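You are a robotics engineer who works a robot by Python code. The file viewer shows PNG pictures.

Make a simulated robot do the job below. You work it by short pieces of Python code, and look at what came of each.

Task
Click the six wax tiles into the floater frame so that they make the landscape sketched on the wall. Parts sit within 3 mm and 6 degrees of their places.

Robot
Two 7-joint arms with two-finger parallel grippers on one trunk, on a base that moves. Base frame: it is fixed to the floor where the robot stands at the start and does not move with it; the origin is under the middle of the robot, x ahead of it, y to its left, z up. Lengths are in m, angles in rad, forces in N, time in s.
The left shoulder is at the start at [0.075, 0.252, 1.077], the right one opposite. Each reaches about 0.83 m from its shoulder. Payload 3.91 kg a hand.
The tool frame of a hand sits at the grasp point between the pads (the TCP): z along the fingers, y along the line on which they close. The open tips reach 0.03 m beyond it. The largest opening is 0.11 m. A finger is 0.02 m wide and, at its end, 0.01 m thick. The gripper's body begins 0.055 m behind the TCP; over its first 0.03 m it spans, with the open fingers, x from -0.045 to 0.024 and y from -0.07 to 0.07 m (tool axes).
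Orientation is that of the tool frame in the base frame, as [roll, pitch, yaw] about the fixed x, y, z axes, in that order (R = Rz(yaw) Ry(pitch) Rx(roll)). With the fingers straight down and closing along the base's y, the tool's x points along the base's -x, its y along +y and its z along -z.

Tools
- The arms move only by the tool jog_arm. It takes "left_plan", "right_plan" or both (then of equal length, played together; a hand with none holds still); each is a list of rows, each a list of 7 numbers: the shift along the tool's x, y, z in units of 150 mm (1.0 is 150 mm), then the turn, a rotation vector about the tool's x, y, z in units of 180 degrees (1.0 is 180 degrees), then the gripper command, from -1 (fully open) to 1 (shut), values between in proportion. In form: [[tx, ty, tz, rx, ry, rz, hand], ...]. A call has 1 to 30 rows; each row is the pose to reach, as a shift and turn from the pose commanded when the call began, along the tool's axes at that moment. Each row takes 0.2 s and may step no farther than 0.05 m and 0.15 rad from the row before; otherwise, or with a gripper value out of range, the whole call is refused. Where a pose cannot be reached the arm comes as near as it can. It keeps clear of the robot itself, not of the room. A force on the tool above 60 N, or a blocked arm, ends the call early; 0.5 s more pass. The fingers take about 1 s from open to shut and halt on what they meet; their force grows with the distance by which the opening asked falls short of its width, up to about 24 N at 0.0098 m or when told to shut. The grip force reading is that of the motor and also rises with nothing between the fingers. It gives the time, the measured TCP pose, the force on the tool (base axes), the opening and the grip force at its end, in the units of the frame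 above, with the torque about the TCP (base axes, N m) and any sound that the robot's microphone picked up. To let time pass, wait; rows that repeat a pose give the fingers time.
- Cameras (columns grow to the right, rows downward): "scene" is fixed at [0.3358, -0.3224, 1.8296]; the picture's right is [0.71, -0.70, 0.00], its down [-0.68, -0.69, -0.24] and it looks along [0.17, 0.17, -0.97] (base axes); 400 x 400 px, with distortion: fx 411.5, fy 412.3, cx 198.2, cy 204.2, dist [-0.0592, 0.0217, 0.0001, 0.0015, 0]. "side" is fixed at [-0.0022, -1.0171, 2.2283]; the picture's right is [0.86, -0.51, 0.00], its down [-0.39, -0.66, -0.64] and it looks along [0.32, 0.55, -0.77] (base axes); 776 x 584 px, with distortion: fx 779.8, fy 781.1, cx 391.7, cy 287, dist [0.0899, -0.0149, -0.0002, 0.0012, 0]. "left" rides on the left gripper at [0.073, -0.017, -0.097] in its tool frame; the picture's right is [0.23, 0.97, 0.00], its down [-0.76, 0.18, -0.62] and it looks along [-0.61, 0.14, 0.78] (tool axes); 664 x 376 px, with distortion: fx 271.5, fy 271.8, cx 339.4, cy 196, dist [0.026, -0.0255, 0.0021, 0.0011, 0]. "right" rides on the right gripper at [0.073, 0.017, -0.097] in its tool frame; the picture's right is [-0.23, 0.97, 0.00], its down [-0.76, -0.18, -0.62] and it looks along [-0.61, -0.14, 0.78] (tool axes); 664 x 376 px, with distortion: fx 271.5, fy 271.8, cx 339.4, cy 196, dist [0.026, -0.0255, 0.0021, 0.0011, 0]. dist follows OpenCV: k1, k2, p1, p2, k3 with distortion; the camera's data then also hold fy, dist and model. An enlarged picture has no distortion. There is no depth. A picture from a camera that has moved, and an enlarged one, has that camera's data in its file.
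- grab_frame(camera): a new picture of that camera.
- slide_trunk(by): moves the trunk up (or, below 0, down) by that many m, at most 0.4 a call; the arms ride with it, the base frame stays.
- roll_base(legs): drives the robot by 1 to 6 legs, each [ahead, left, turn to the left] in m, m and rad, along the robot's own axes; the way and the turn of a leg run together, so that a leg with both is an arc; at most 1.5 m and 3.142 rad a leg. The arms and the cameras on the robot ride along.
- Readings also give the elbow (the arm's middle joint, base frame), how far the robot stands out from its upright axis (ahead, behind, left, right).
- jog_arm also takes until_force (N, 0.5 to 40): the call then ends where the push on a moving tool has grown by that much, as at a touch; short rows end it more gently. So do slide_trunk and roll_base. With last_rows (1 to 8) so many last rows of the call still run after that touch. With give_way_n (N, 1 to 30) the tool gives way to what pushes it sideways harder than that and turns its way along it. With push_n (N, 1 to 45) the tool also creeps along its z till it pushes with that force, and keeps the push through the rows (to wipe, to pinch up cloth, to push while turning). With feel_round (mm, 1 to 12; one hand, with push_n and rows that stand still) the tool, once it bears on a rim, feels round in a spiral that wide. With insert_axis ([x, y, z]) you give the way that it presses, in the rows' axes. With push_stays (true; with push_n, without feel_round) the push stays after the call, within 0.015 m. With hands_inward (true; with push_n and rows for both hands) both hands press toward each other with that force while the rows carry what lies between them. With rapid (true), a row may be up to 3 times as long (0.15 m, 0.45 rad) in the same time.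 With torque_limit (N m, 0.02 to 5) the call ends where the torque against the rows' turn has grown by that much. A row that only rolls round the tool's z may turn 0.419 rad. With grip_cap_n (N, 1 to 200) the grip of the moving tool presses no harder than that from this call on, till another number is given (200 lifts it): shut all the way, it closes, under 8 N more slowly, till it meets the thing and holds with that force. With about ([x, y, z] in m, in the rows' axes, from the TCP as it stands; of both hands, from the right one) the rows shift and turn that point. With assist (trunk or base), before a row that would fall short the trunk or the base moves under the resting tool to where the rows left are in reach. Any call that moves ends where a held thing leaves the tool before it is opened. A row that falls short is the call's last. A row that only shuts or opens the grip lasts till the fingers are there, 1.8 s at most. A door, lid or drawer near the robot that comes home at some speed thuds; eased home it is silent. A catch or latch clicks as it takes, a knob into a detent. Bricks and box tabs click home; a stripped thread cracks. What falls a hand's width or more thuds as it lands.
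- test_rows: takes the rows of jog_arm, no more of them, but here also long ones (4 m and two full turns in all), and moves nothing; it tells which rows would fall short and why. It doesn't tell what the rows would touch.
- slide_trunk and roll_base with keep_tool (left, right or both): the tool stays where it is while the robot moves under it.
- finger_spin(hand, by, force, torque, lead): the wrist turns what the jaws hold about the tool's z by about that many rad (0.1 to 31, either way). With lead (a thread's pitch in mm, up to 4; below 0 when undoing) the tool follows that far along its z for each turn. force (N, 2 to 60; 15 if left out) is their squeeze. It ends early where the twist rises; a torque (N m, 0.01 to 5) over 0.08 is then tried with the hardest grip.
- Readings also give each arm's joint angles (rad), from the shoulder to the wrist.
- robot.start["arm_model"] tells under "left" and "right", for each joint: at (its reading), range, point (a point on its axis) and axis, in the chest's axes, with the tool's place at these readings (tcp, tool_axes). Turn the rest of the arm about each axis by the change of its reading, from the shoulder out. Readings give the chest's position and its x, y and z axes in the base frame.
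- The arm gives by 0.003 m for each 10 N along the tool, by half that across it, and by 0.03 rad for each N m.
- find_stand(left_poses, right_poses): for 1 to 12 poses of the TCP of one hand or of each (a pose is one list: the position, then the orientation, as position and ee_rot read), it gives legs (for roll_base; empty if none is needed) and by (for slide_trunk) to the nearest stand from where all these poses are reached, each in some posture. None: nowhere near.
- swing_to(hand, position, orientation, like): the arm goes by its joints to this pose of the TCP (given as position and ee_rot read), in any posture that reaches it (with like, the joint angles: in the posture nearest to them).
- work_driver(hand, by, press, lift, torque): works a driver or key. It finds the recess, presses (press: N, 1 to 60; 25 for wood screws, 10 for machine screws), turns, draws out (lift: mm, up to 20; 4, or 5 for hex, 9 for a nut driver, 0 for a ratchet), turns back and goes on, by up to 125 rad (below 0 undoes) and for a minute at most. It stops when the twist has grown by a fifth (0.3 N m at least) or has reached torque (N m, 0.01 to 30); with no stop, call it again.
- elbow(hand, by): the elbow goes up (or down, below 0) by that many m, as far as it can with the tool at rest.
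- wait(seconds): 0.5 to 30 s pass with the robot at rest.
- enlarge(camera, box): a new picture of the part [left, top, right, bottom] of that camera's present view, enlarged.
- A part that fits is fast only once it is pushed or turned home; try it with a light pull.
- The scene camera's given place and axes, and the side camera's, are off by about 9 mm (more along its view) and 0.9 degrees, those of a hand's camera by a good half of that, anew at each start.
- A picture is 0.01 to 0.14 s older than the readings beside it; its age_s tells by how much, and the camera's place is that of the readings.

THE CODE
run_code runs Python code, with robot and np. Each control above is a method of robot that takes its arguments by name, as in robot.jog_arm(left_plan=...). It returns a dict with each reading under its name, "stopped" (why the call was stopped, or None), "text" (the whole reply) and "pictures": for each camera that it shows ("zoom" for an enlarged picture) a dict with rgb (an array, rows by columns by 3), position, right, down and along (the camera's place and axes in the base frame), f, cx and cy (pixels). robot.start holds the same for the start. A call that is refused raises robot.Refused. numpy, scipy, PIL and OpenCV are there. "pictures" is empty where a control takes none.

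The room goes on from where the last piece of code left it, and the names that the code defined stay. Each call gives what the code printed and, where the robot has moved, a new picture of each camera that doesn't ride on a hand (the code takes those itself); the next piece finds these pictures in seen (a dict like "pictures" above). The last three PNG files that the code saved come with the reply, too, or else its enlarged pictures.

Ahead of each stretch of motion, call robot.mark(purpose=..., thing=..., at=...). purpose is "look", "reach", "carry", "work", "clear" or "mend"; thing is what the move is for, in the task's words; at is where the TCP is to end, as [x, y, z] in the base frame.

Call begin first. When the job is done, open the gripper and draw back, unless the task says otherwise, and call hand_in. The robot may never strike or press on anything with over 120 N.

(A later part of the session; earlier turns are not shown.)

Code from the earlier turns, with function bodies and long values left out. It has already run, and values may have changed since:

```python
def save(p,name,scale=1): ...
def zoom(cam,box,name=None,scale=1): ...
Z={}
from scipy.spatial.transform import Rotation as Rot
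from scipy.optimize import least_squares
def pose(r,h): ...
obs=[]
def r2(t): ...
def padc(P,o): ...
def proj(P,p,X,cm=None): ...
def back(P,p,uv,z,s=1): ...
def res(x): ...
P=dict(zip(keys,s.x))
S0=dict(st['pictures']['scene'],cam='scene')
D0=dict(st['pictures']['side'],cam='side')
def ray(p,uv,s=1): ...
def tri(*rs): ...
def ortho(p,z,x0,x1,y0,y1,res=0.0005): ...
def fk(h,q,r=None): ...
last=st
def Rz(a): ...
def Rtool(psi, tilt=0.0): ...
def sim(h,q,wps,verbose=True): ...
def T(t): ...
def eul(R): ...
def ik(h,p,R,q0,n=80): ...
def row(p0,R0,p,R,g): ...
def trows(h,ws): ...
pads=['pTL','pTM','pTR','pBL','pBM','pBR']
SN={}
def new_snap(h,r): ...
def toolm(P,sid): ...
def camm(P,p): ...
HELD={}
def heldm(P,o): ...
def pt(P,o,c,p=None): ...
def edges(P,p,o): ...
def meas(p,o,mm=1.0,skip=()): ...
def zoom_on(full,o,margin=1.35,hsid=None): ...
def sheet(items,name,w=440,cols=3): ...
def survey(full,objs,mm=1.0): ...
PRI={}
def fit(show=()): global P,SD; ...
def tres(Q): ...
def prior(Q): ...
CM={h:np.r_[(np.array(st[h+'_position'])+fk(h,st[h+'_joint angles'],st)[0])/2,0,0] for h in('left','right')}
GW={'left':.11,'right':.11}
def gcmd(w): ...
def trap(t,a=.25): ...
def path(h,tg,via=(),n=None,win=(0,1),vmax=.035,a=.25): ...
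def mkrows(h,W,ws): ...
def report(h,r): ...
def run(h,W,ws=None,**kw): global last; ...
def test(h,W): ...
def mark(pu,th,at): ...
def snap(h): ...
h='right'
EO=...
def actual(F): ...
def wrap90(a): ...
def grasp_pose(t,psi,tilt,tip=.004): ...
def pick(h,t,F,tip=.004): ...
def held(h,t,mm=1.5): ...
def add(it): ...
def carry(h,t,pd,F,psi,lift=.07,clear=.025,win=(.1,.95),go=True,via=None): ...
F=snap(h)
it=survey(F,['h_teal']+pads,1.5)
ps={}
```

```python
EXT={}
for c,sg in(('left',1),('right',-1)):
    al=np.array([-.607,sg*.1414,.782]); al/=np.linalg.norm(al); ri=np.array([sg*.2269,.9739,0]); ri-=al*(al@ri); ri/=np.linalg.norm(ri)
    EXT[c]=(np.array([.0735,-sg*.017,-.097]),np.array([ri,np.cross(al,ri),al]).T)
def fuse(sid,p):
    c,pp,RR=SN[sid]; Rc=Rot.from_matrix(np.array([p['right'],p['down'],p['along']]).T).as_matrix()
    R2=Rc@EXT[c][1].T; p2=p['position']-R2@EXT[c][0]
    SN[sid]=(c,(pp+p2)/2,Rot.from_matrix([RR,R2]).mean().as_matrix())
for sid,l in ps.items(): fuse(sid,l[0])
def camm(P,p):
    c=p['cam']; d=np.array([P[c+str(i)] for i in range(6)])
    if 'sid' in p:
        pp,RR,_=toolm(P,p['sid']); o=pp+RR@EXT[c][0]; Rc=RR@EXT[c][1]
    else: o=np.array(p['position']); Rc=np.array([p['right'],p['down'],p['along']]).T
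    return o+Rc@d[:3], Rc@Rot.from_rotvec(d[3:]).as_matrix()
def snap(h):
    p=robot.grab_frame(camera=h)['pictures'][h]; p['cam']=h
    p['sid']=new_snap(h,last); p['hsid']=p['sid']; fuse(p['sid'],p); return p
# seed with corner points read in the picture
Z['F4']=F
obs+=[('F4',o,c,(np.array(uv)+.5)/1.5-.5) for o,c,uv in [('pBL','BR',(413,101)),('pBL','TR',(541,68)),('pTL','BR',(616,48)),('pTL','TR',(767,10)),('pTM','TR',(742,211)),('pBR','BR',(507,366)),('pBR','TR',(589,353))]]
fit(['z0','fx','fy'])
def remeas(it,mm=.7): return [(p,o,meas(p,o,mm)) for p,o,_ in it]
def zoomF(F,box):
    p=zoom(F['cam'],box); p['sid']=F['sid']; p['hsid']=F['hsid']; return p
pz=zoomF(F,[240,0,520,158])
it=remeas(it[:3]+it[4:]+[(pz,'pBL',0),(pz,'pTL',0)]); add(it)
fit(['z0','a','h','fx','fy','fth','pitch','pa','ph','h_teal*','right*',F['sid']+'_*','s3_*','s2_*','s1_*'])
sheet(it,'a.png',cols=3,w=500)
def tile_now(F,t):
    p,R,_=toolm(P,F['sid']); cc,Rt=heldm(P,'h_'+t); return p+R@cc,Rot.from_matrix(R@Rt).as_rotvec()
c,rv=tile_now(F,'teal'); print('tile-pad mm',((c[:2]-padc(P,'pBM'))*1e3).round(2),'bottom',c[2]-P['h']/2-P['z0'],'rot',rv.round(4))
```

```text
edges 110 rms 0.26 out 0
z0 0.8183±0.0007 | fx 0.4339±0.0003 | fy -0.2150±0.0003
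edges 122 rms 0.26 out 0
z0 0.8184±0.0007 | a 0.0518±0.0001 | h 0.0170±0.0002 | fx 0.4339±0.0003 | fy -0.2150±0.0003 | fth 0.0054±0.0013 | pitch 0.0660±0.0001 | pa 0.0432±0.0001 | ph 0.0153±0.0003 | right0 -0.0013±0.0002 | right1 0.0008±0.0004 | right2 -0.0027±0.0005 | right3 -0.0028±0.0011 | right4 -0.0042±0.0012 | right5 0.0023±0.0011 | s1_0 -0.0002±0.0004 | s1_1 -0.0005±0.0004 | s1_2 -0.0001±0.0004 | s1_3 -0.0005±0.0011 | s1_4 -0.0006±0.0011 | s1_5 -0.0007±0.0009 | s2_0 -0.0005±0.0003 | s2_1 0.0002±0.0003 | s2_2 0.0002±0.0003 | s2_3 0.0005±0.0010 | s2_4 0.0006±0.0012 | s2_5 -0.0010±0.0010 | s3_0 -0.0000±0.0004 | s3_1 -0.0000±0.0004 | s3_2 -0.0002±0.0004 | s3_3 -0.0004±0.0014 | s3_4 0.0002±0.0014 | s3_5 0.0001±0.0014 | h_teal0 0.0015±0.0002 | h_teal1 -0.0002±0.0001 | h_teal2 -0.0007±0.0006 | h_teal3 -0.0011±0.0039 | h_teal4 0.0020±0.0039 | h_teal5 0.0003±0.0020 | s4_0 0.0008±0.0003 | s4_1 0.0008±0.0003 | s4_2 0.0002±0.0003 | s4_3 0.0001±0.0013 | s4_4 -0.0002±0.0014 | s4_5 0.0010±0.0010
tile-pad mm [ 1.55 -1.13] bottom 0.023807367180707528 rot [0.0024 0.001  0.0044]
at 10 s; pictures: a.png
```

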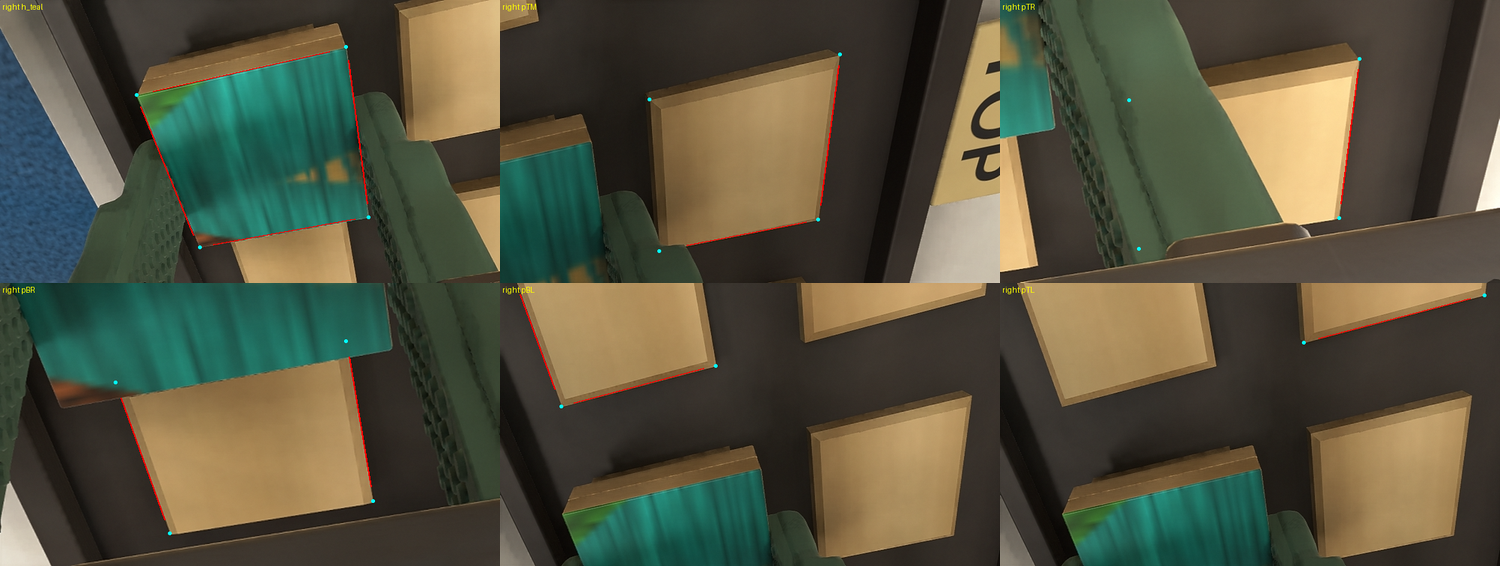

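```python
def setdown(h,t,pd,F,over=.002,uf=12):
    c,rv=tile_now(F,t); d=np.r_[padc(P,pd)-c[:2],P['z0']+.010+P['h']/2-c[2]]; c0=CM[h].copy(); dpsi=np.degrees(P['fth']-rv[2])
    global SEAT,SEATA
    SEAT=c0+np.r_[d,dpsi,0]; SEATA=toolm(P,F['sid'])[0]+d
    n=int(np.ceil((-d[2]+over)/.003)); W=[]
    for k in range(1,n+1):
        f=min(1,k/1.5); W.append(c0+np.r_[d[:2]*f,(d[2]-over)*k/n,dpsi*f,0])
    mark('work',t+' wax tile',SEATA); print('seat at',SEATA.round(4))
    return run(h,W,until_force=uf)
r=setdown(h,'teal','pBM',F)
F2=snap(h); save(F2,'b.png',1.5)
```

```text
seat at [ 0.4011 -0.2181  0.8636]
t 11.0 stop None pos [ 0.4013 -0.2187  0.8649] d_mm [ 0.3 -1.8  2.8] drot [-0.     0.005 -0.002] F [0.9, -1.5, 3.2] M [-0.01, 0.08, 0.01] w 0.0512 g 23.8 
  q [-0.429, 2.375, 0.787, 2.253, -1.429, 1.056, -0.295] elb [0.2967, -0.4659, 1.2013] chest [0.0574, 0.0001, 1.0877]
  >> right joints allow a turn about the tool's z of: [3.316, -2.618]
  >> heard: snap
at 11 s; pictures: scene, side, b.png
```

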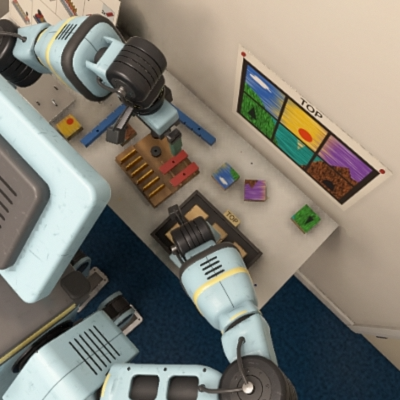

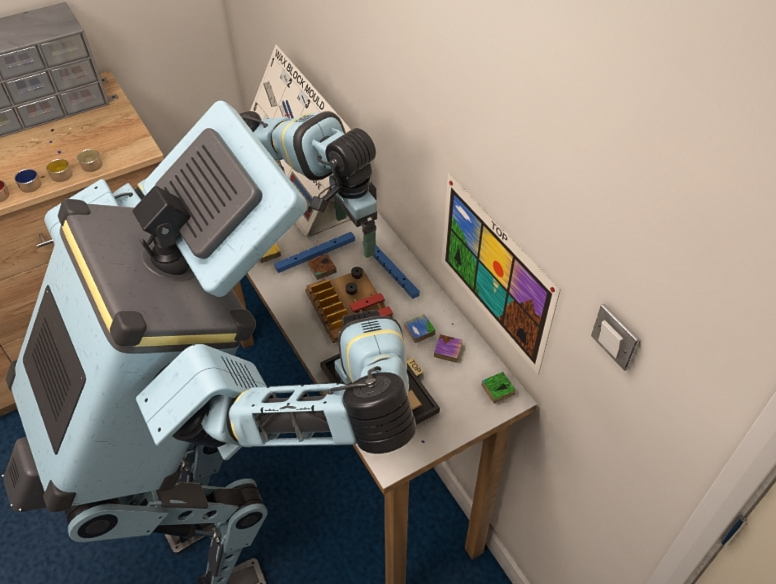

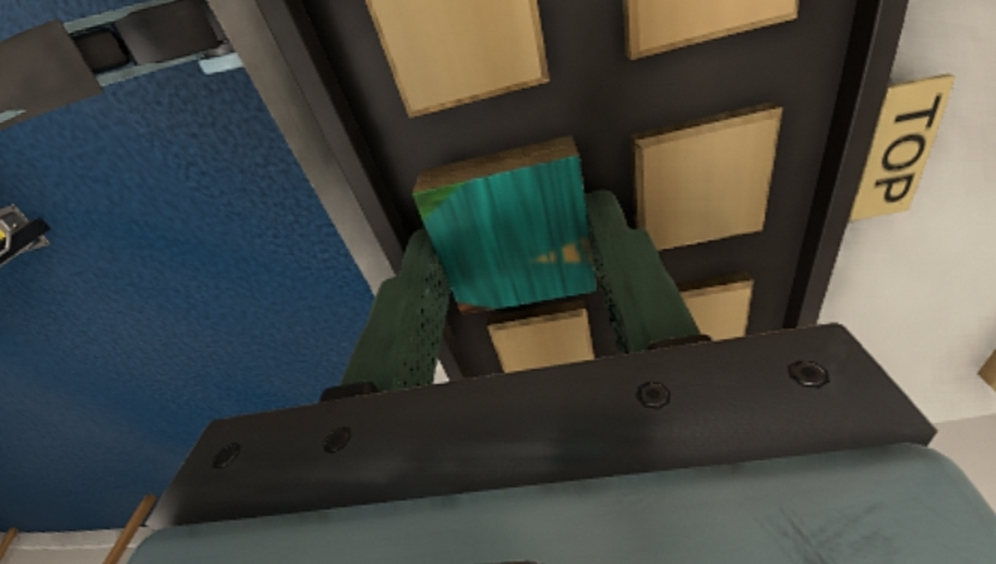

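```python
def seat_meas(F,t,pd,others,tag=''):
    o='in_'+t+tag; P[o+'x'],P[o+'y']=padc(P,pd); P[o+'t']=P['fth']; P[o+'z']=.010; PRI[o+'z']=(.010,.005)
    it=survey(F,[o]+others,1.5); return o,it
def quick(F,it,mm=(2.0,1.0,.6)):
    # settle this snapshot's pose on the known things, then measure narrowly
    sid=F['sid']; ks=[sid+'_%d'%i for i in range(3)]
    for m in mm:
        it=remeas(it,m); E=[e for x in it for e in x[2] if e[1] not in HELD]
        if not E: continue
        def res(x):
            Q=dict(P); Q.update(zip(ks,x)); r=[]; cm=camm(Q,F)
            for p,o,a,b,q in E:
                A,B=proj(Q,p,[pt(Q,o,a,p),pt(Q,o,b,p)],cm); t=(B-A)/np.hypot(*(B-A)); r.append((q-A)@[-t[1],t[0]])
            return np.r_[np.concatenate(r),x/.001]
        s=least_squares(res,[P[k] for k in ks],x_scale=.001,loss='soft_l1'); P.update(zip(ks,s.x))
    return remeas(it,.6)
def seat_rep(o,pd): print(o,'off mm',((np.array([P[o+'x'],P[o+'y']])-padc(P,pd))*1e3).round(2),'deg',round(np.degrees(P[o+'t']-P['fth']),2),'z mm',round(P[o+'z']*1e3,2))
o,it=seat_meas(F2,'teal','pBM',['pTM','pBR']); pz=zoomF(F2,[240,0,540,170]); it+=[(pz,'pBL',0),(pz,'pTL',0)]
it=quick(F2,it); add(it); fit([F2['sid']+'_*','in_teal*']); seat_rep(o,'pBM'); sheet(it,'a.png',cols=3,w=500)
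print(toolm(P,F2['sid'])[0],SEATA,CM[h],SEAT)
mark('work','teal wax tile',SEATA)
dz=lambda v:np.r_[0,0,v,0,0]
r=run(h,[SEAT+dz(-.0045),SEAT+dz(-.0045),SEAT+dz(0),SEAT+dz(.0015)])
```

```text
edges 133 rms 0.25 out 0
s5_0 0.0005±0.0003 | s5_1 0.0004±0.0003 | s5_2 -0.0002±0.0003 | s5_3 -0.0004±0.0013 | s5_4 -0.0000±0.0013 | s5_5 -0.0009±0.0009 | in_tealx 0.4009±0.0003 | in_tealy -0.2149±0.0003 | in_tealt 0.0037±0.0026 | in_tealz 0.0111±0.0003
in_teal off mm [0.25 0.38] deg -0.12 z mm 11.09
[ 0.40112572 -0.21794699  0.86450058] [ 0.40111197 -0.21808671  0.86355658] [  0.40096765  -0.21687245   0.86209191 -89.50163418   0.        ] [  0.40096765  -0.21687245   0.86409191 -89.50163418   0.        ]
t 12.0 stop None pos [ 0.4012 -0.2189  0.8646] d_mm [ 0.2 -2.  -1. ] drot [-0.     0.005 -0.002] F [0.5, 0.4, -2.8] M [-0.07, 0.07, 0.02] w 0.0512 g 24.2 
  q [-0.428, 2.375, 0.785, 2.255, -1.429, 1.054, -0.295] elb [0.2979, -0.4686, 1.1991] chest [0.0577, 0.0002, 1.0876]
  >> right joints allow a turn about the tool's z of: [3.316, -2.618]
at 12 s; pictures: scene, side, a.png
```

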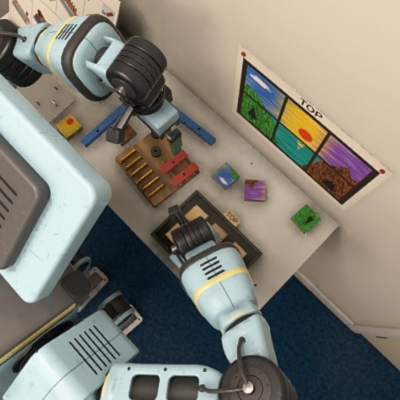

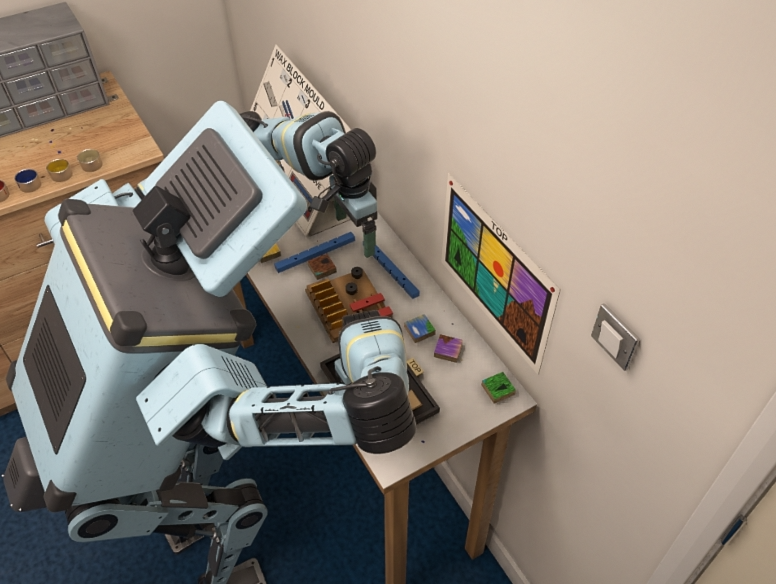

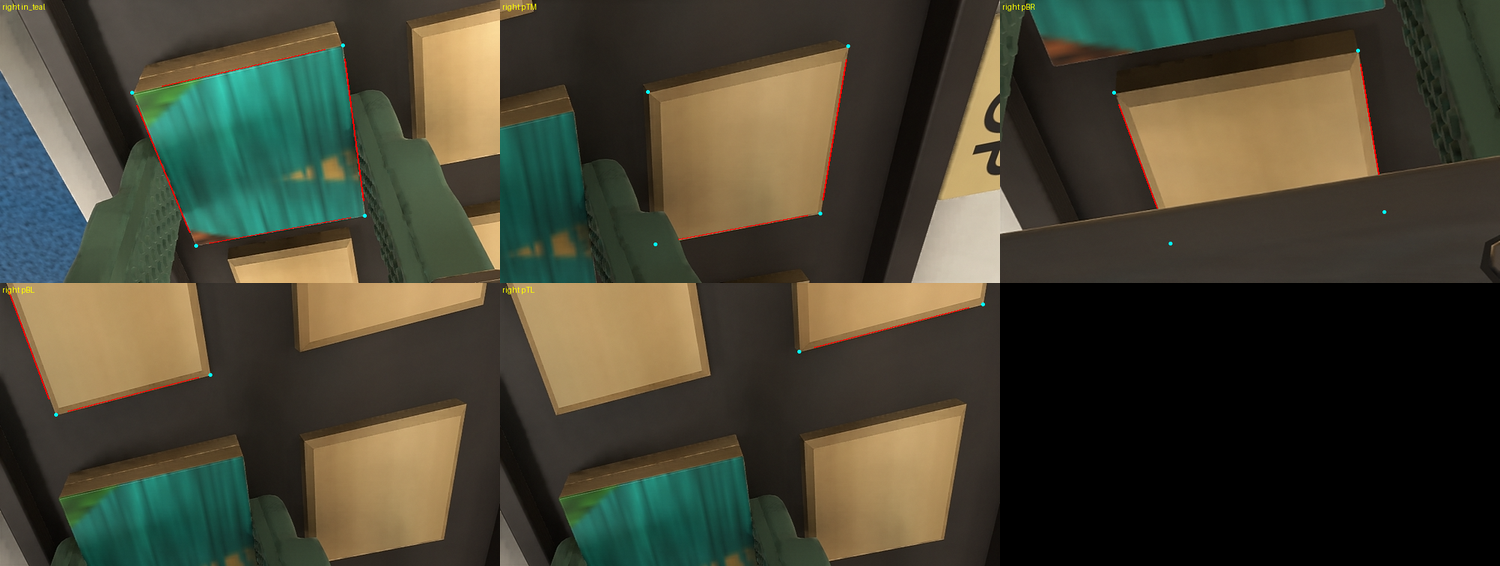

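```python
def release(h,t,up=.024):
    mark('clear',t+' wax tile',SEATA+[0,0,up])
    return run(h,[SEAT,SEAT,SEAT+dz(.004),SEAT+dz(.014),SEAT+dz(up)],[0,.0552,.0552,.0552,.0552])
def hover(h,t,psi,tilt=0,up=.04,lift=.04,w=.07,win=(0,.9),via=None):
    tg=grasp_pose(t,psi,tilt)+dz(up); c=CM[h]
    W=path(h,tg,via=via or [c[:3]+[0,0,lift],tg[:3]+[0,0,lift]],win=win)
    if test(h,W):
        mark('reach',t+' wax tile',tg); ws=np.where(np.arange(len(W))<2,GW[h],w); return run(h,W,ws)
release(h,'teal')
r=hover(h,'green',-4,10)
F=snap(h); save(F,'b.png',1.5)
it=quick(F,survey(F,['green','purple'])); sheet(it,'a.png',cols=2,w=500)
```

```text
t 13.4 stop None pos [ 0.4001 -0.2161  0.8874] d_mm [-0.9  0.8 -0.7] drot [-0.     0.005 -0.002] F [0.9, 0.1, -0.2] M [0.02, 0.02, 0.01] w 0.0551 g 0.0 
  q [-0.375, 2.365, 0.81, 2.257, -1.363, 1.091, -0.321] elb [0.2891, -0.4703, 1.2146] chest [0.0575, 0.0002, 1.0877]
  >> right joints allow a turn about the tool's z of: [3.316, -2.618]
test: every row is in reach
t 16.7 stop None pos [ 0.6496 -0.3462  0.8912] d_mm [ 0.3 -2.8 -1. ] drot [ 0.002 -0.003 -0.003] F [-0.3, 0.5, -0.3] M [0.01, 0.01, -0.01] w 0.0704 g 0.0 
  q [-0.691, 2.44, 0.974, 1.278, -1.3, 1.148, -2.583] elb [0.3336, -0.447, 1.15] chest [0.0571, 0.0003, 1.0876]
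  >> right joints allow a turn about the tool's z of: [5.585, -0.349]
at 17 s; pictures: scene, side, b.png, a.png
```

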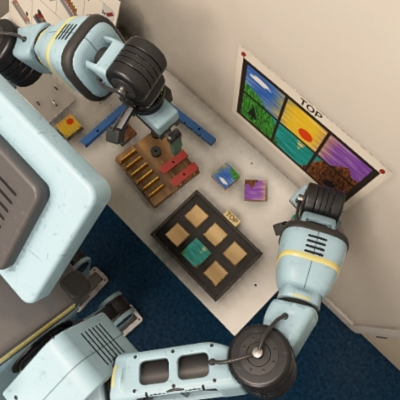

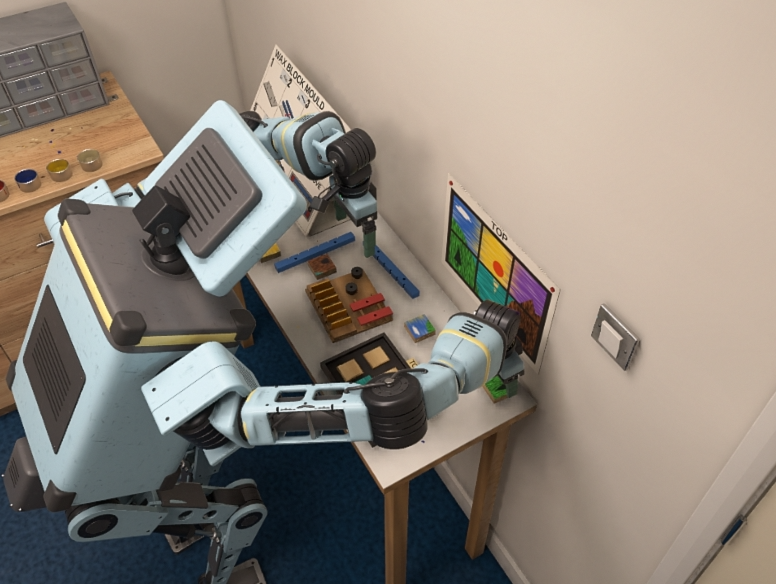

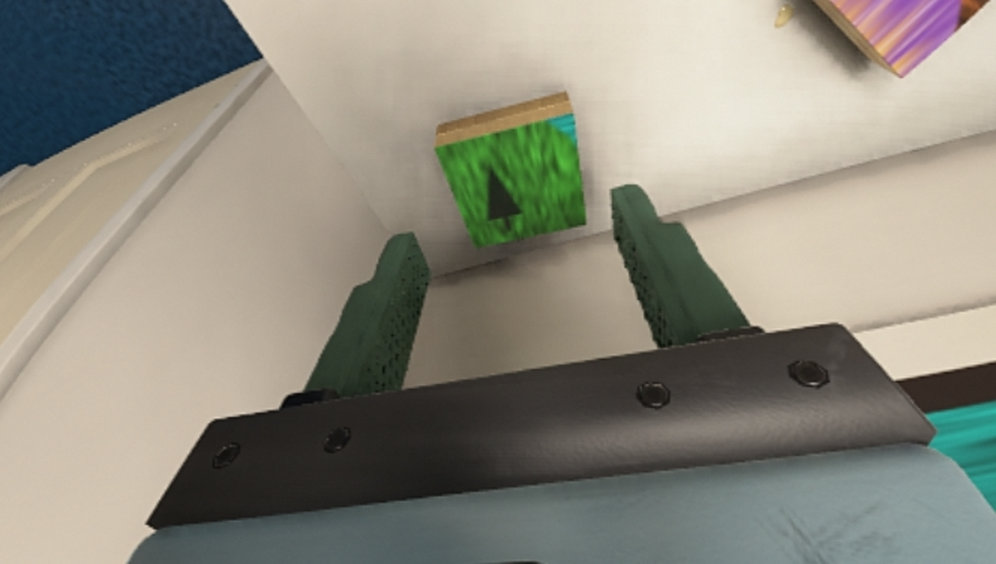

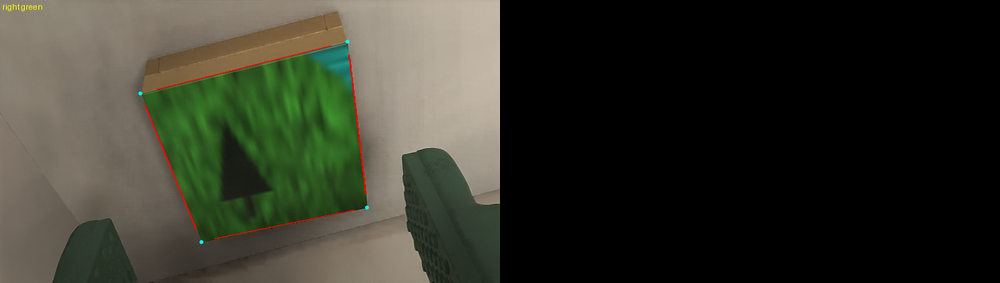

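```python
def resid(it):
    for p,o,es in it:
        v=[]
        for _,_,a,b,q in es:
            A,B=proj(P,p,[pt(P,o,a,p),pt(P,o,b,p)]); t=(B-A)/np.hypot(*(B-A)); v.append(round(float(np.mean((q-A)@[-t[1],t[0]])),2))
        print(p['cam'],o,v,end='; ')
    print()
its=survey(S0,['in_teal','pTL','pTR','pBR','pBL']); resid(its); add(its); add(it)
fit(['green*',F['sid']+'_*']); seat_rep('in_teal','pBM')
print('sideboard',back(P,D0,(163,157),.9),'easel top',[back(P,D0,(277,46),z).round(3) for z in(1.1,1.15,1.2)])
r=pick(h,'green',F,tip=.0045)
FG,it=held(h,'green'); add(it); fit(['h_green*']); sheet(it,'a.png',cols=2,w=500)
```

```text
scene in_teal [0.75, 0.45]; scene pTL [-0.04, -0.06]; scene pTR [0.05, -0.01, -0.14]; scene pBR [0.1, -0.25, -0.02]; scene pBL [-0.16, 0.01]; 
edges 149 rms 0.25 out 0
greenx 0.6535±0.0004 | greeny -0.3435±0.0003 | greent 3.0688±0.0016 | s6_0 -0.0002±0.0003 | s6_1 -0.0004±0.0003 | s6_2 0.0004±0.0003 | s6_3 -0.0002±0.0014 | s6_4 0.0001±0.0014 | s6_5 -0.0003±0.0013
in_teal off mm [0.2 0.3] deg -0.11 z mm 11.02
sideboard [0.28071992 0.63429189 0.9       ] easel top [array([0.636, 0.651, 1.1  ]), array([0.607, 0.577, 1.15 ]), array([0.579, 0.504, 1.2  ])]
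t 19.0 stop None pos [ 0.6493 -0.3415  0.8535] d_mm [-0.6 -0.9  0.3] drot [ 0.002 -0.001 -0.002] F [0.4, -0.4, 0.5] M [0.02, 0.0, 0.03] w 0.0512 g 24.1 
  q [-0.749, 2.456, 0.949, 1.276, -1.319, 1.072, -2.569] elb [0.3402, -0.4432, 1.1349] chest [0.0572, 0.0003, 1.0876]
  >> left_mean force: [-0.06, -0.03, -0.12]
  >> right_mean force: [0.1, 0.09, 0.05]
  >> right joints allow a turn about the tool's z of: [5.585, -0.349]
edges 152 rms 0.25 out 0
h_green0 -0.0007±0.0005 | h_green1 0.0001±0.0003 | h_green2 -0.0010±0.0009 | h_green3 0.0005±0.0043 | h_green4 0.0055±0.0070 | h_green5 -0.0028±0.0026
at 19 s; pictures: scene, side, a.png
```

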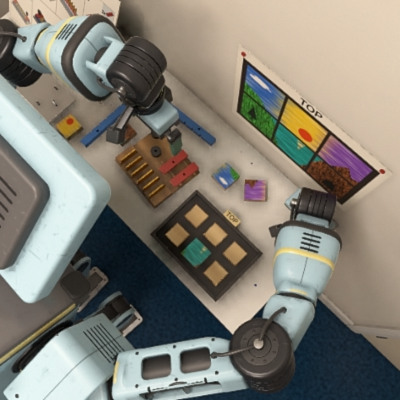

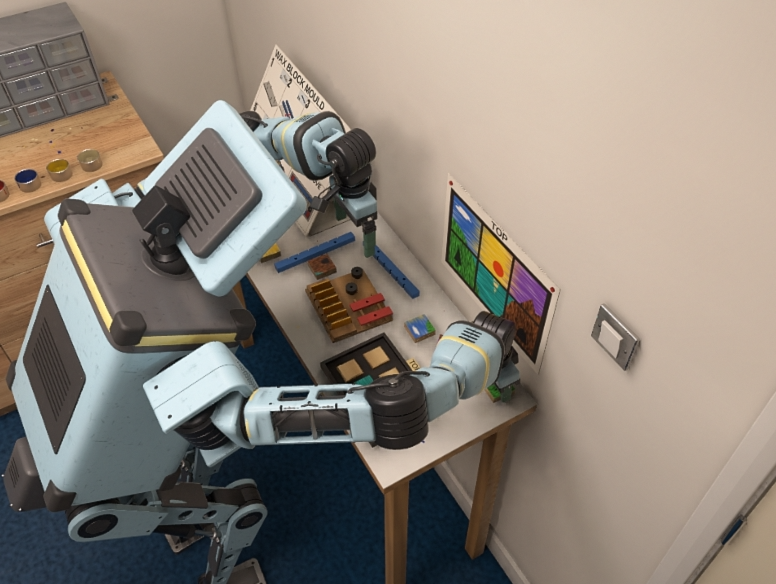

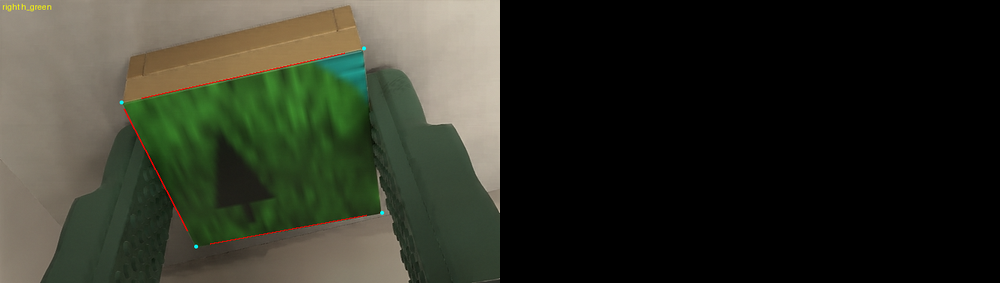

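```python
def plane(p,uv,ax,val,s=1):
    o,d=ray(p,uv,s); return (o+d*(val-o[ax])/d[ax]).round(3)
print(plane(D0,(222,2),0,.707),plane(D0,(239,105),0,.707))
yw=plane(D0,(239,105),0,.707)[1]
print('back corner',plane(D0,(113,72),1,yw-.02),plane(D0,(113,72),1,yw-.1))
for z in(.7,.8,.9): print(z,back(P,D0,(163,157),z).round(2),back(P,D0,(113,72),z).round(2),back(P,D0,(90,165),z).round(2))
tg=grasp_pose('yellow',87,0); print(tg)
sim('left',last['left_joint angles'],[CM['left'],tg+dz(.04),tg])
zoom('side',[0,0,330,330],'a.png',1.3);
```

```text
[0.707 1.267 0.89 ] [0.707 1.29  0.481]
back corner [0.318 1.27  0.76 ] [0.306 1.19  0.812]
0.7 [0.32 0.88 0.7 ] [0.33 1.36 0.7 ] [0.13 0.95 0.7 ]
0.8 [0.3  0.76 0.8 ] [0.31 1.21 0.8 ] [0.12 0.82 0.8 ]
0.9 [0.28 0.63 0.9 ] [0.29 1.05 0.9 ] [0.11 0.69 0.9 ]
[ 0.39495457  0.26846805  0.85244015 87.01266024  0.        ]
[ 0.395  0.268  0.892 87.013  0.   ] q [ 2.02  1.12 -1.45  2.29 -1.57  1.63 -0.46] err 0.0 elb [0.25 0.54 1.06]
[ 0.395  0.268  0.852 87.013  0.   ] q [ 1.95  1.12 -1.5   2.28 -1.68  1.56 -0.46] err 0.0 elb [0.24 0.54 1.05]
at 19 s; pictures: a.png
```

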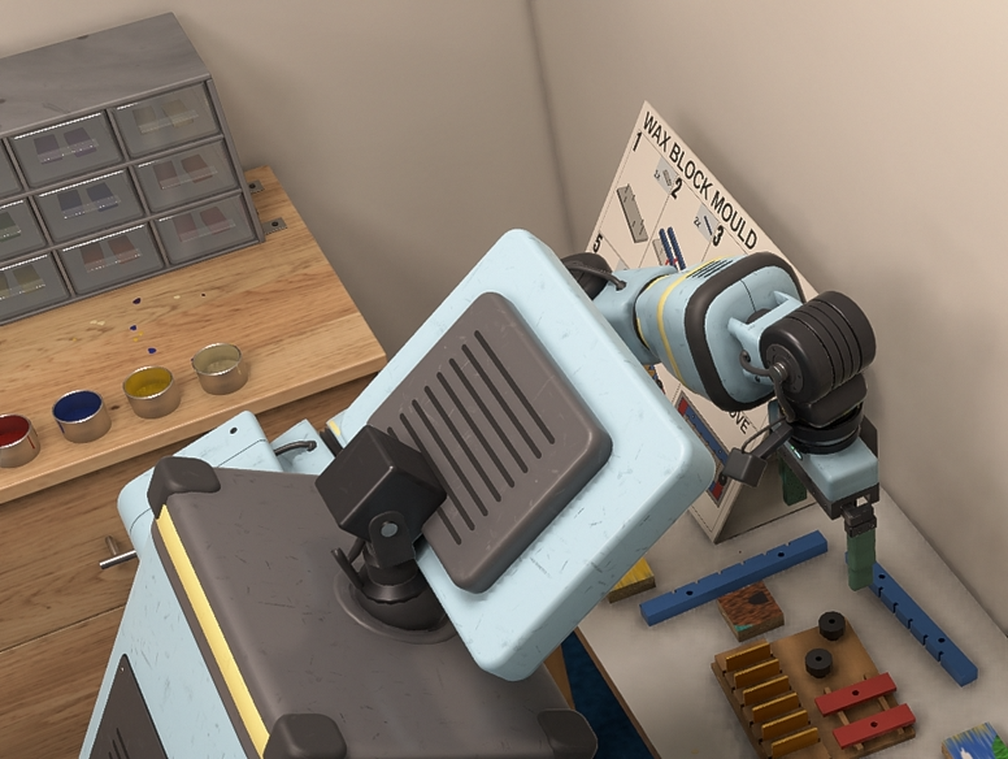

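```python
def hull(h):
    sg=1 if h=='right' else -1
    return np.array([(x,y,z) for x in(-.024,.024) for y in(-.066,.066) for z in(-.055,-.1)]+[(-.052,y,z) for y in(-.025,.025) for z in(-.055,-.11)]+[(.1,sg*.02+y,z) for y in(-.018,.018) for z in(-.09,-.125)]+[(.056*np.cos(a),.056*np.sin(a),z) for a in np.arange(0,6.3,.4) for z in(-.14,-.21)])
def wallgap(h,W): return round(.707-max((w[:3]+hull(h)@Rtool(w[3],w[4]).T)[:,0].max() for w in W),3)
test0=test
def test(h,W):
    g=wallgap(h,np.array(W)); print('wall gap',g); return test0(h,W) and g>.008
r=hover('left','yellow',87,0,via=[[.42,.2,1.06],[P['yellowx'],P['yellowy'],.97]])
c=CM[h][:3].copy(); e=padc(P,'pBL')
r=carry(h,'green','pBL',FG,-180,via=[c+[-.005,0,.06],c+[-.05,0,.06],np.r_[e,c[2]+.075]],win=(.12,1))
F=snap(h); save(F,'b.png',1.5); it=quick(F,survey(F,['h_green','in_teal','pTL','pTM','pBR'])); sheet(it,'a.png',cols=3,w=500)
```

```text
wall gap 0.156
test: every row is in reach
t 22.5 stop None pos [0.3932 0.2704 0.8931] d_mm [-1.8  1.9  0.7] drot [-0.002  0.003  0.004] F [0.3, 0.8, 0.5] M [0.0, -0.01, 0.01] w 0.07 g 0.0 
  q [2.309, 1.122, -1.766, 2.288, -1.52, 1.497, -0.463] elb [0.2436, 0.5378, 1.1059] chest [0.056, -0.0002, 1.0861]
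  >> left joints allow a turn about the tool's z of: [2.443, -3.491]
n 30 tg [ 4.048000e-01 -1.489000e-01  8.772000e-01 -1.797462e+02  1.000000e+01]
wall gap 0.014
test: every row is in reach
t 28.8 stop None pos [ 0.4044 -0.1495  0.878 ] d_mm [-0.4 -0.6  0.8] drot [0.001 0.004 0.004] F [-0.3, 0.1, -0.5] M [0.02, -0.01, 0.01] w 0.0512 g 23.8 
  q [-0.658, 2.515, 1.098, 2.073, -1.239, 1.262, 1.283] elb [0.3491, -0.4233, 1.1648] chest [0.056, -0.0002, 1.0864]
  >> right joints allow a turn about the tool's z of: [1.745, -4.363]
at 29 s; pictures: scene, side, b.png, a.png
```

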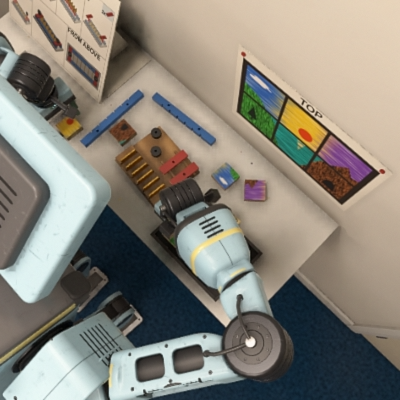

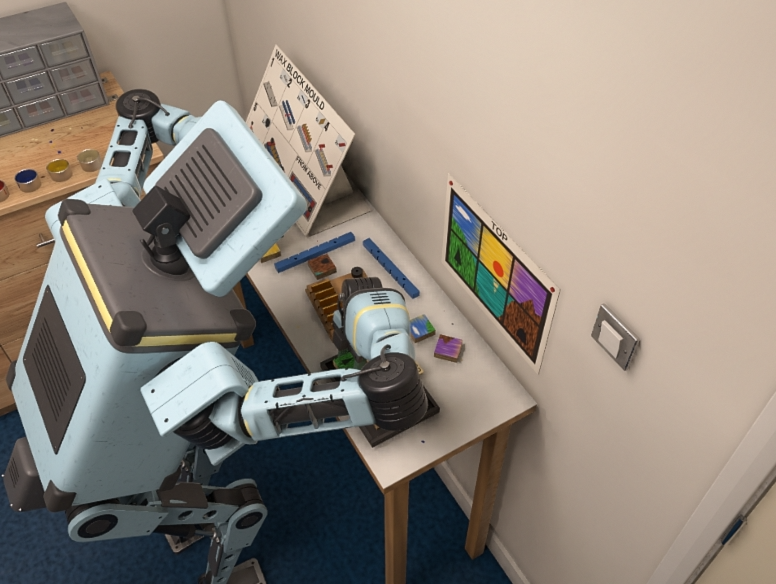

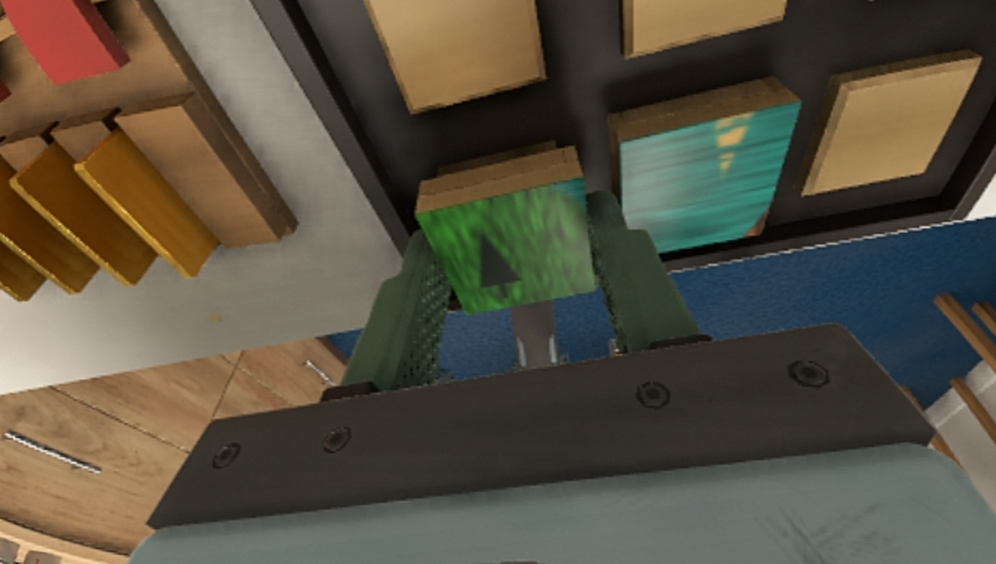

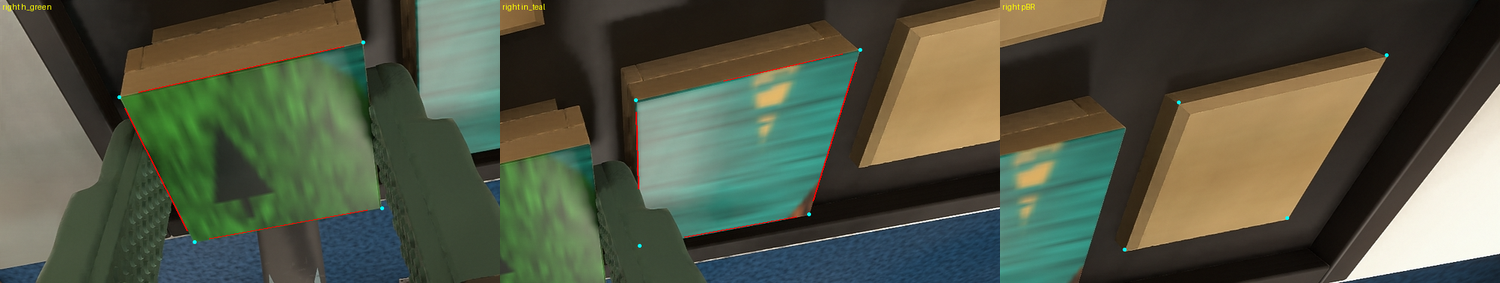

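```python
pz=zoomF(F,[230,0,540,175]); it=quick(F,it+[(pz,'pTL',0),(pz,'pTM',0)]); add(it); fit(['z0','fx','fy','fth','h_green*',F['sid']+'_*'])
def off(F,t,pd):
    c,rv=tile_now(F,t); d=(c[:2]-padc(P,pd))*1e3; print('tile-pad mm',d.round(2),'bottom',round(c[2]-P['h']/2-P['z0'],4),'rot',rv.round(4)); return np.abs(d).max()<5 and np.abs(rv).max()<.03
def setdown(h,t,pd,F,over=.0035,uf=18):
    c,rv=tile_now(F,t); d=np.r_[padc(P,pd)-c[:2],P['z0']+.0108+P['h']/2-c[2]]; c0=CM[h].copy(); dpsi=np.degrees(P['fth']-rv[2])
    global SEAT,SEATA
    SEAT=c0+np.r_[d,dpsi,0]; SEATA=toolm(P,F['sid'])[0]+d
    n=int(np.ceil((-d[2]+over)/.003)); W=[]
    for k in range(1,n+1):
        f=min(1,k/1.3); W.append(c0+np.r_[d[:2]*f,(d[2]-over)*k/n,dpsi*f,0])
    mark('work',t+' wax tile',SEATA); print('seat at',SEATA.round(4))
    return run(h,W,until_force=uf)
def pull(h,r):
    global SEAT
    fz=r[h+'_ft_force'][2]; SEAT=CM[h]+dz(float(np.clip(fz*.0004,.001,.0045)))
    return run(h,[SEAT,SEAT+dz(.0017)])
if off(F,'green','pBL'):
    r=setdown(h,'green','pBL',F)
    if r['stopped'] is None and 'snap' in r['text']: r=pull(h,r)
    F2=snap(h); save(F2,'b.png',1.5)
```

```text
edges 161 rms 0.25 out 0
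z0 0.8189±0.0006 | fx 0.4334±0.0002 | fy -0.2149±0.0002 | fth 0.0060±0.0011 | h_green0 -0.0006±0.0005 | h_green1 -0.0000±0.0003 | h_green2 -0.0012±0.0008 | h_green3 0.0020±0.0039 | h_green4 0.0038±0.0065 | h_green5 -0.0023±0.0023 | s8_0 0.0009±0.0003 | s8_1 -0.0004±0.0003 | s8_2 -0.0002±0.0003 | s8_3 -0.0003±0.0014 | s8_4 0.0001±0.0014 | s8_5 -0.0000±0.0011
tile-pad mm [ 0.24 -1.05] bottom 0.0247 rot [0.0029 0.0005 0.0098]
seat at [ 0.4044 -0.1491  0.8638]
t 30.3 stop None pos [ 0.4054 -0.1477  0.8622] d_mm [0.8 0.1 2.4] drot [-0.004  0.002 -0.001] F [0.0, -6.7, 11.4] M [-0.02, 0.09, 0.03] w 0.0512 g 24.0 
  q [-0.73, 2.508, 1.143, 2.066, -1.295, 1.286, 1.312] elb [0.3479, -0.4259, 1.1476] chest [0.0571, -0.0006, 1.0863]
  >> right joints allow a turn about the tool's z of: [1.571, -4.363]
  >> heard: snap
t 31.0 stop None pos [ 0.405  -0.1473  0.8638] d_mm [ 0.4  0.5 -2.2] drot [ 0.004  0.005 -0.004] F [0.1, -0.3, -2.9] M [0.09, 0.02, -0.04] w 0.0512 g 24.3 
  q [-0.726, 2.505, 1.141, 2.07, -1.292, 1.283, 1.311] elb [0.3504, -0.4272, 1.1471] chest [0.0584, -0.0003, 1.0854]
  >> right joints allow a turn about the tool's z of: [1.745, -4.363]
at 31 s; pictures: scene, side, b.png
```

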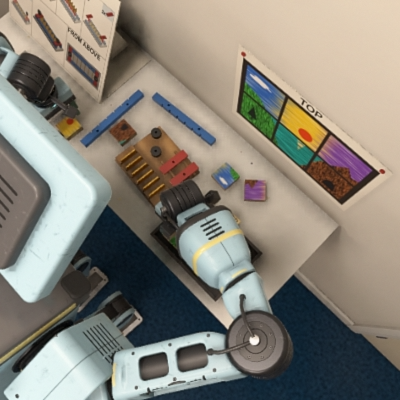

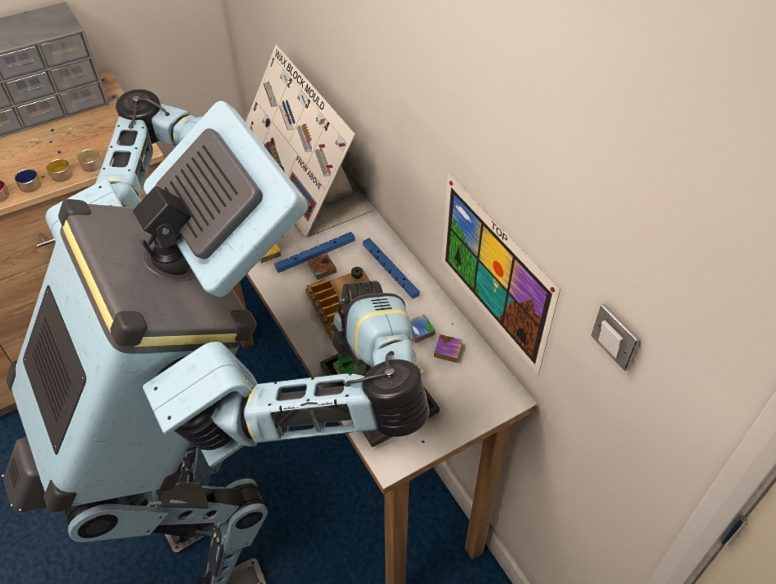

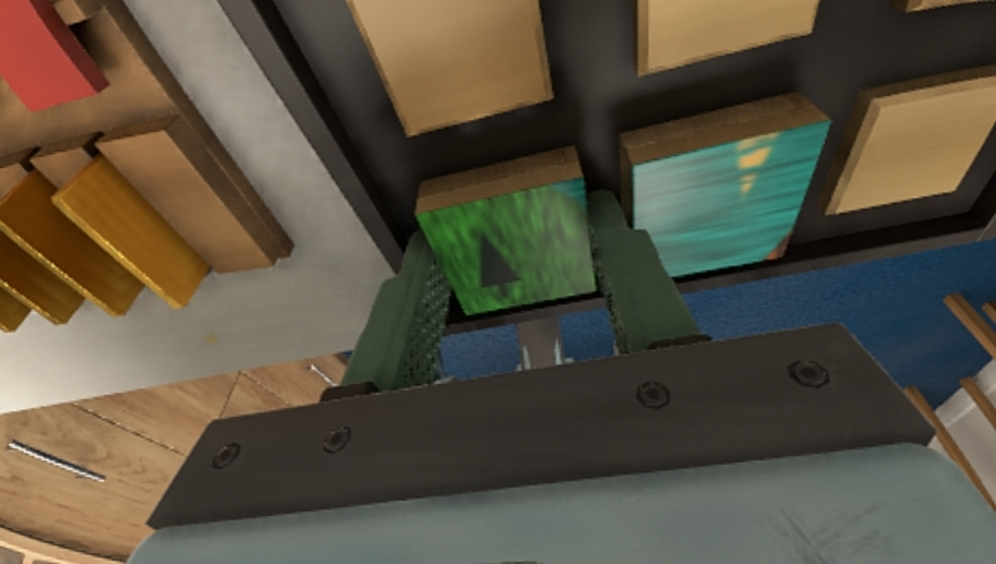

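```python
release(h,'green')
tg=np.r_[.40,-.37,1.0,CM[h][3],CM[h][4]]
W=path(h,tg,via=[CM[h][:3]+[0,0,.07]])
if test(h,W): mark('clear','green wax tile',tg); r=run(h,W)
o,its=seat_meas(S0,'green','pBL',['in_teal','pTL','pTM','pTR']); its=remeas(its,2); resid(its); sheet(its,'a.png',cols=5,w=330)
keep=last
for sh in(-.22,-.26):
    last=dict(keep); last['chest position']=np.array(keep['chest position'])+[0,sh,0]
    wl=[CM['left']+[0,sh,0,0,0],np.r_[padc(P,'pTM'),.864,270,0]]
    for t,a,pd,b in [('brown',268,'pBR',90),('purple',42,'pTR',180),('blue',267,'pTL',90)]: wl+=[grasp_pose(t,a,0),np.r_[padc(P,pd),.864,b,0]]
    print(sh); sim('left',keep['left_joint angles'],wl)
last=keep
```

```text
t 32.4 stop None pos [ 0.4046 -0.1476  0.8878] d_mm [ 0.   0.2 -0.5] drot [ 0.004  0.005 -0.004] F [0.2, 0.1, -0.3] M [0.01, 0.0, 0.01] w 0.0552 g 0.0 
  q [-0.675, 2.496, 1.162, 2.075, -1.236, 1.314, 1.302] elb [0.3435, -0.4289, 1.1585] chest [0.0582, -0.0003, 1.0855]
  >> right joints allow a turn about the tool's z of: [1.745, -4.363]
wall gap 0.182
test: every row is in reach
t 34.8 stop None pos [ 0.3998 -0.3714  0.9996] d_mm [-0.2 -1.4 -0.4] drot [ 0.006  0.005 -0.005] F [0.0, -0.2, -0.9] M [0.0, -0.02, 0.03] w 0.0552 g 0.0 
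  q [-0.415, 1.901, 1.201, 2.011, -1.183, 1.806, 0.771] elb [0.1897, -0.5576, 1.1436] chest [0.0564, 0.0007, 1.0881]
  >> right joints allow a turn about the tool's z of: [2.269, -3.84]
scene in_green [-1.35, -2.59]; scene in_teal [0.21, -1.9]; scene pTL [3.08, -1.28]; scene pTM [3.76, -1.32]; scene pTR [4.27, 1.32, -1.46]; 
-0.22
[ 4.66e-01 -2.15e-01  8.64e-01  2.70e+02  0.00e+00] q [ 2.47  0.15 -2.06  1.71 -1.25  1.12  2.97] err 0.0001 elb [0.39 0.06 1.18]
[4.86000e-01 1.52000e-01 8.53000e-01 2.67776e+02 0.00000e+00] q [ 2.63  1.05 -2.35  1.86 -1.41  1.2   2.21] err 0.0 elb [0.24 0.31 1.15]
[ 0.401 -0.281  0.864 90.     0.   ] q [ 2.36  0.02 -1.88  1.76 -1.37  1.23  0.09] err 0.0001 elb [0.4  0.01 1.15]
[ 0.617 -0.204  0.853 42.372  0.   ] q [ 2.19  0.04 -1.85  0.97 -1.36  1.39 -1.5 ] err 0.0001 elb [0.41 0.02 1.09]
[  0.467  -0.281   0.864 180.      0.   ] q [ 2.41 -0.02 -1.99  1.53 -1.23  1.18  1.42] err 0.0 elb [ 0.39 -0.    1.16]
[ 5.9200e-01 -1.2600e-01  8.5300e-01  2.6715e+02  0.0000e+00] q [ 2.43  0.21 -2.22  1.32 -1.08  1.12  2.41] err 0.0 elb [0.39 0.08 1.16]
[ 0.466 -0.149  0.864 90.     0.   ] q [ 2.39  0.38 -1.97  1.85 -1.39  1.22 -0.19] err 0.0 elb [0.38 0.13 1.15]
-0.26
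[ 4.66e-01 -2.15e-01  8.64e-01  2.70e+02  0.00e+00] q [ 2.41  0.3  -1.99  1.8  -1.35  1.19  2.97] err 0.0001 elb [0.39 0.06 1.16]
[4.86000e-01 1.52000e-01 8.53000e-01 2.67776e+02 0.00000e+00] q [ 2.54  1.16 -2.21  1.8  -1.46  1.29  2.11] err 0.0 elb [0.22 0.29 1.12]
[ 0.401 -0.281  0.864 90.     0.   ] q [ 2.35  0.15 -1.87  1.88 -1.43  1.26  0.1 ] err 0.0001 elb [0.4  0.01 1.14]
[ 0.617 -0.204  0.853 42.372  0.   ] q [ 2.19  0.15 -1.84  1.09 -1.38  1.38 -1.5 ] err 0.0 elb [0.41 0.02 1.09]
[  0.467  -0.281   0.864 180.      0.   ] q [ 2.4   0.11 -1.97  1.65 -1.3   1.2   1.43] err 0.0 elb [0.4  0.   1.16]
[ 5.9200e-01 -1.2600e-01  8.5300e-01  2.6715e+02  0.0000e+00] q [ 2.41  0.33 -2.17  1.38 -1.17  1.16  2.4 ] err 0.0 elb [0.39 0.08 1.15]
[ 0.466 -0.149  0.864 90.     0.   ] q [ 2.39  0.5  -1.97  1.92 -1.43  1.25 -0.23] err 0.0001 elb [0.37 0.13 1.15]
at 35 s; pictures: scene, side, a.png
```

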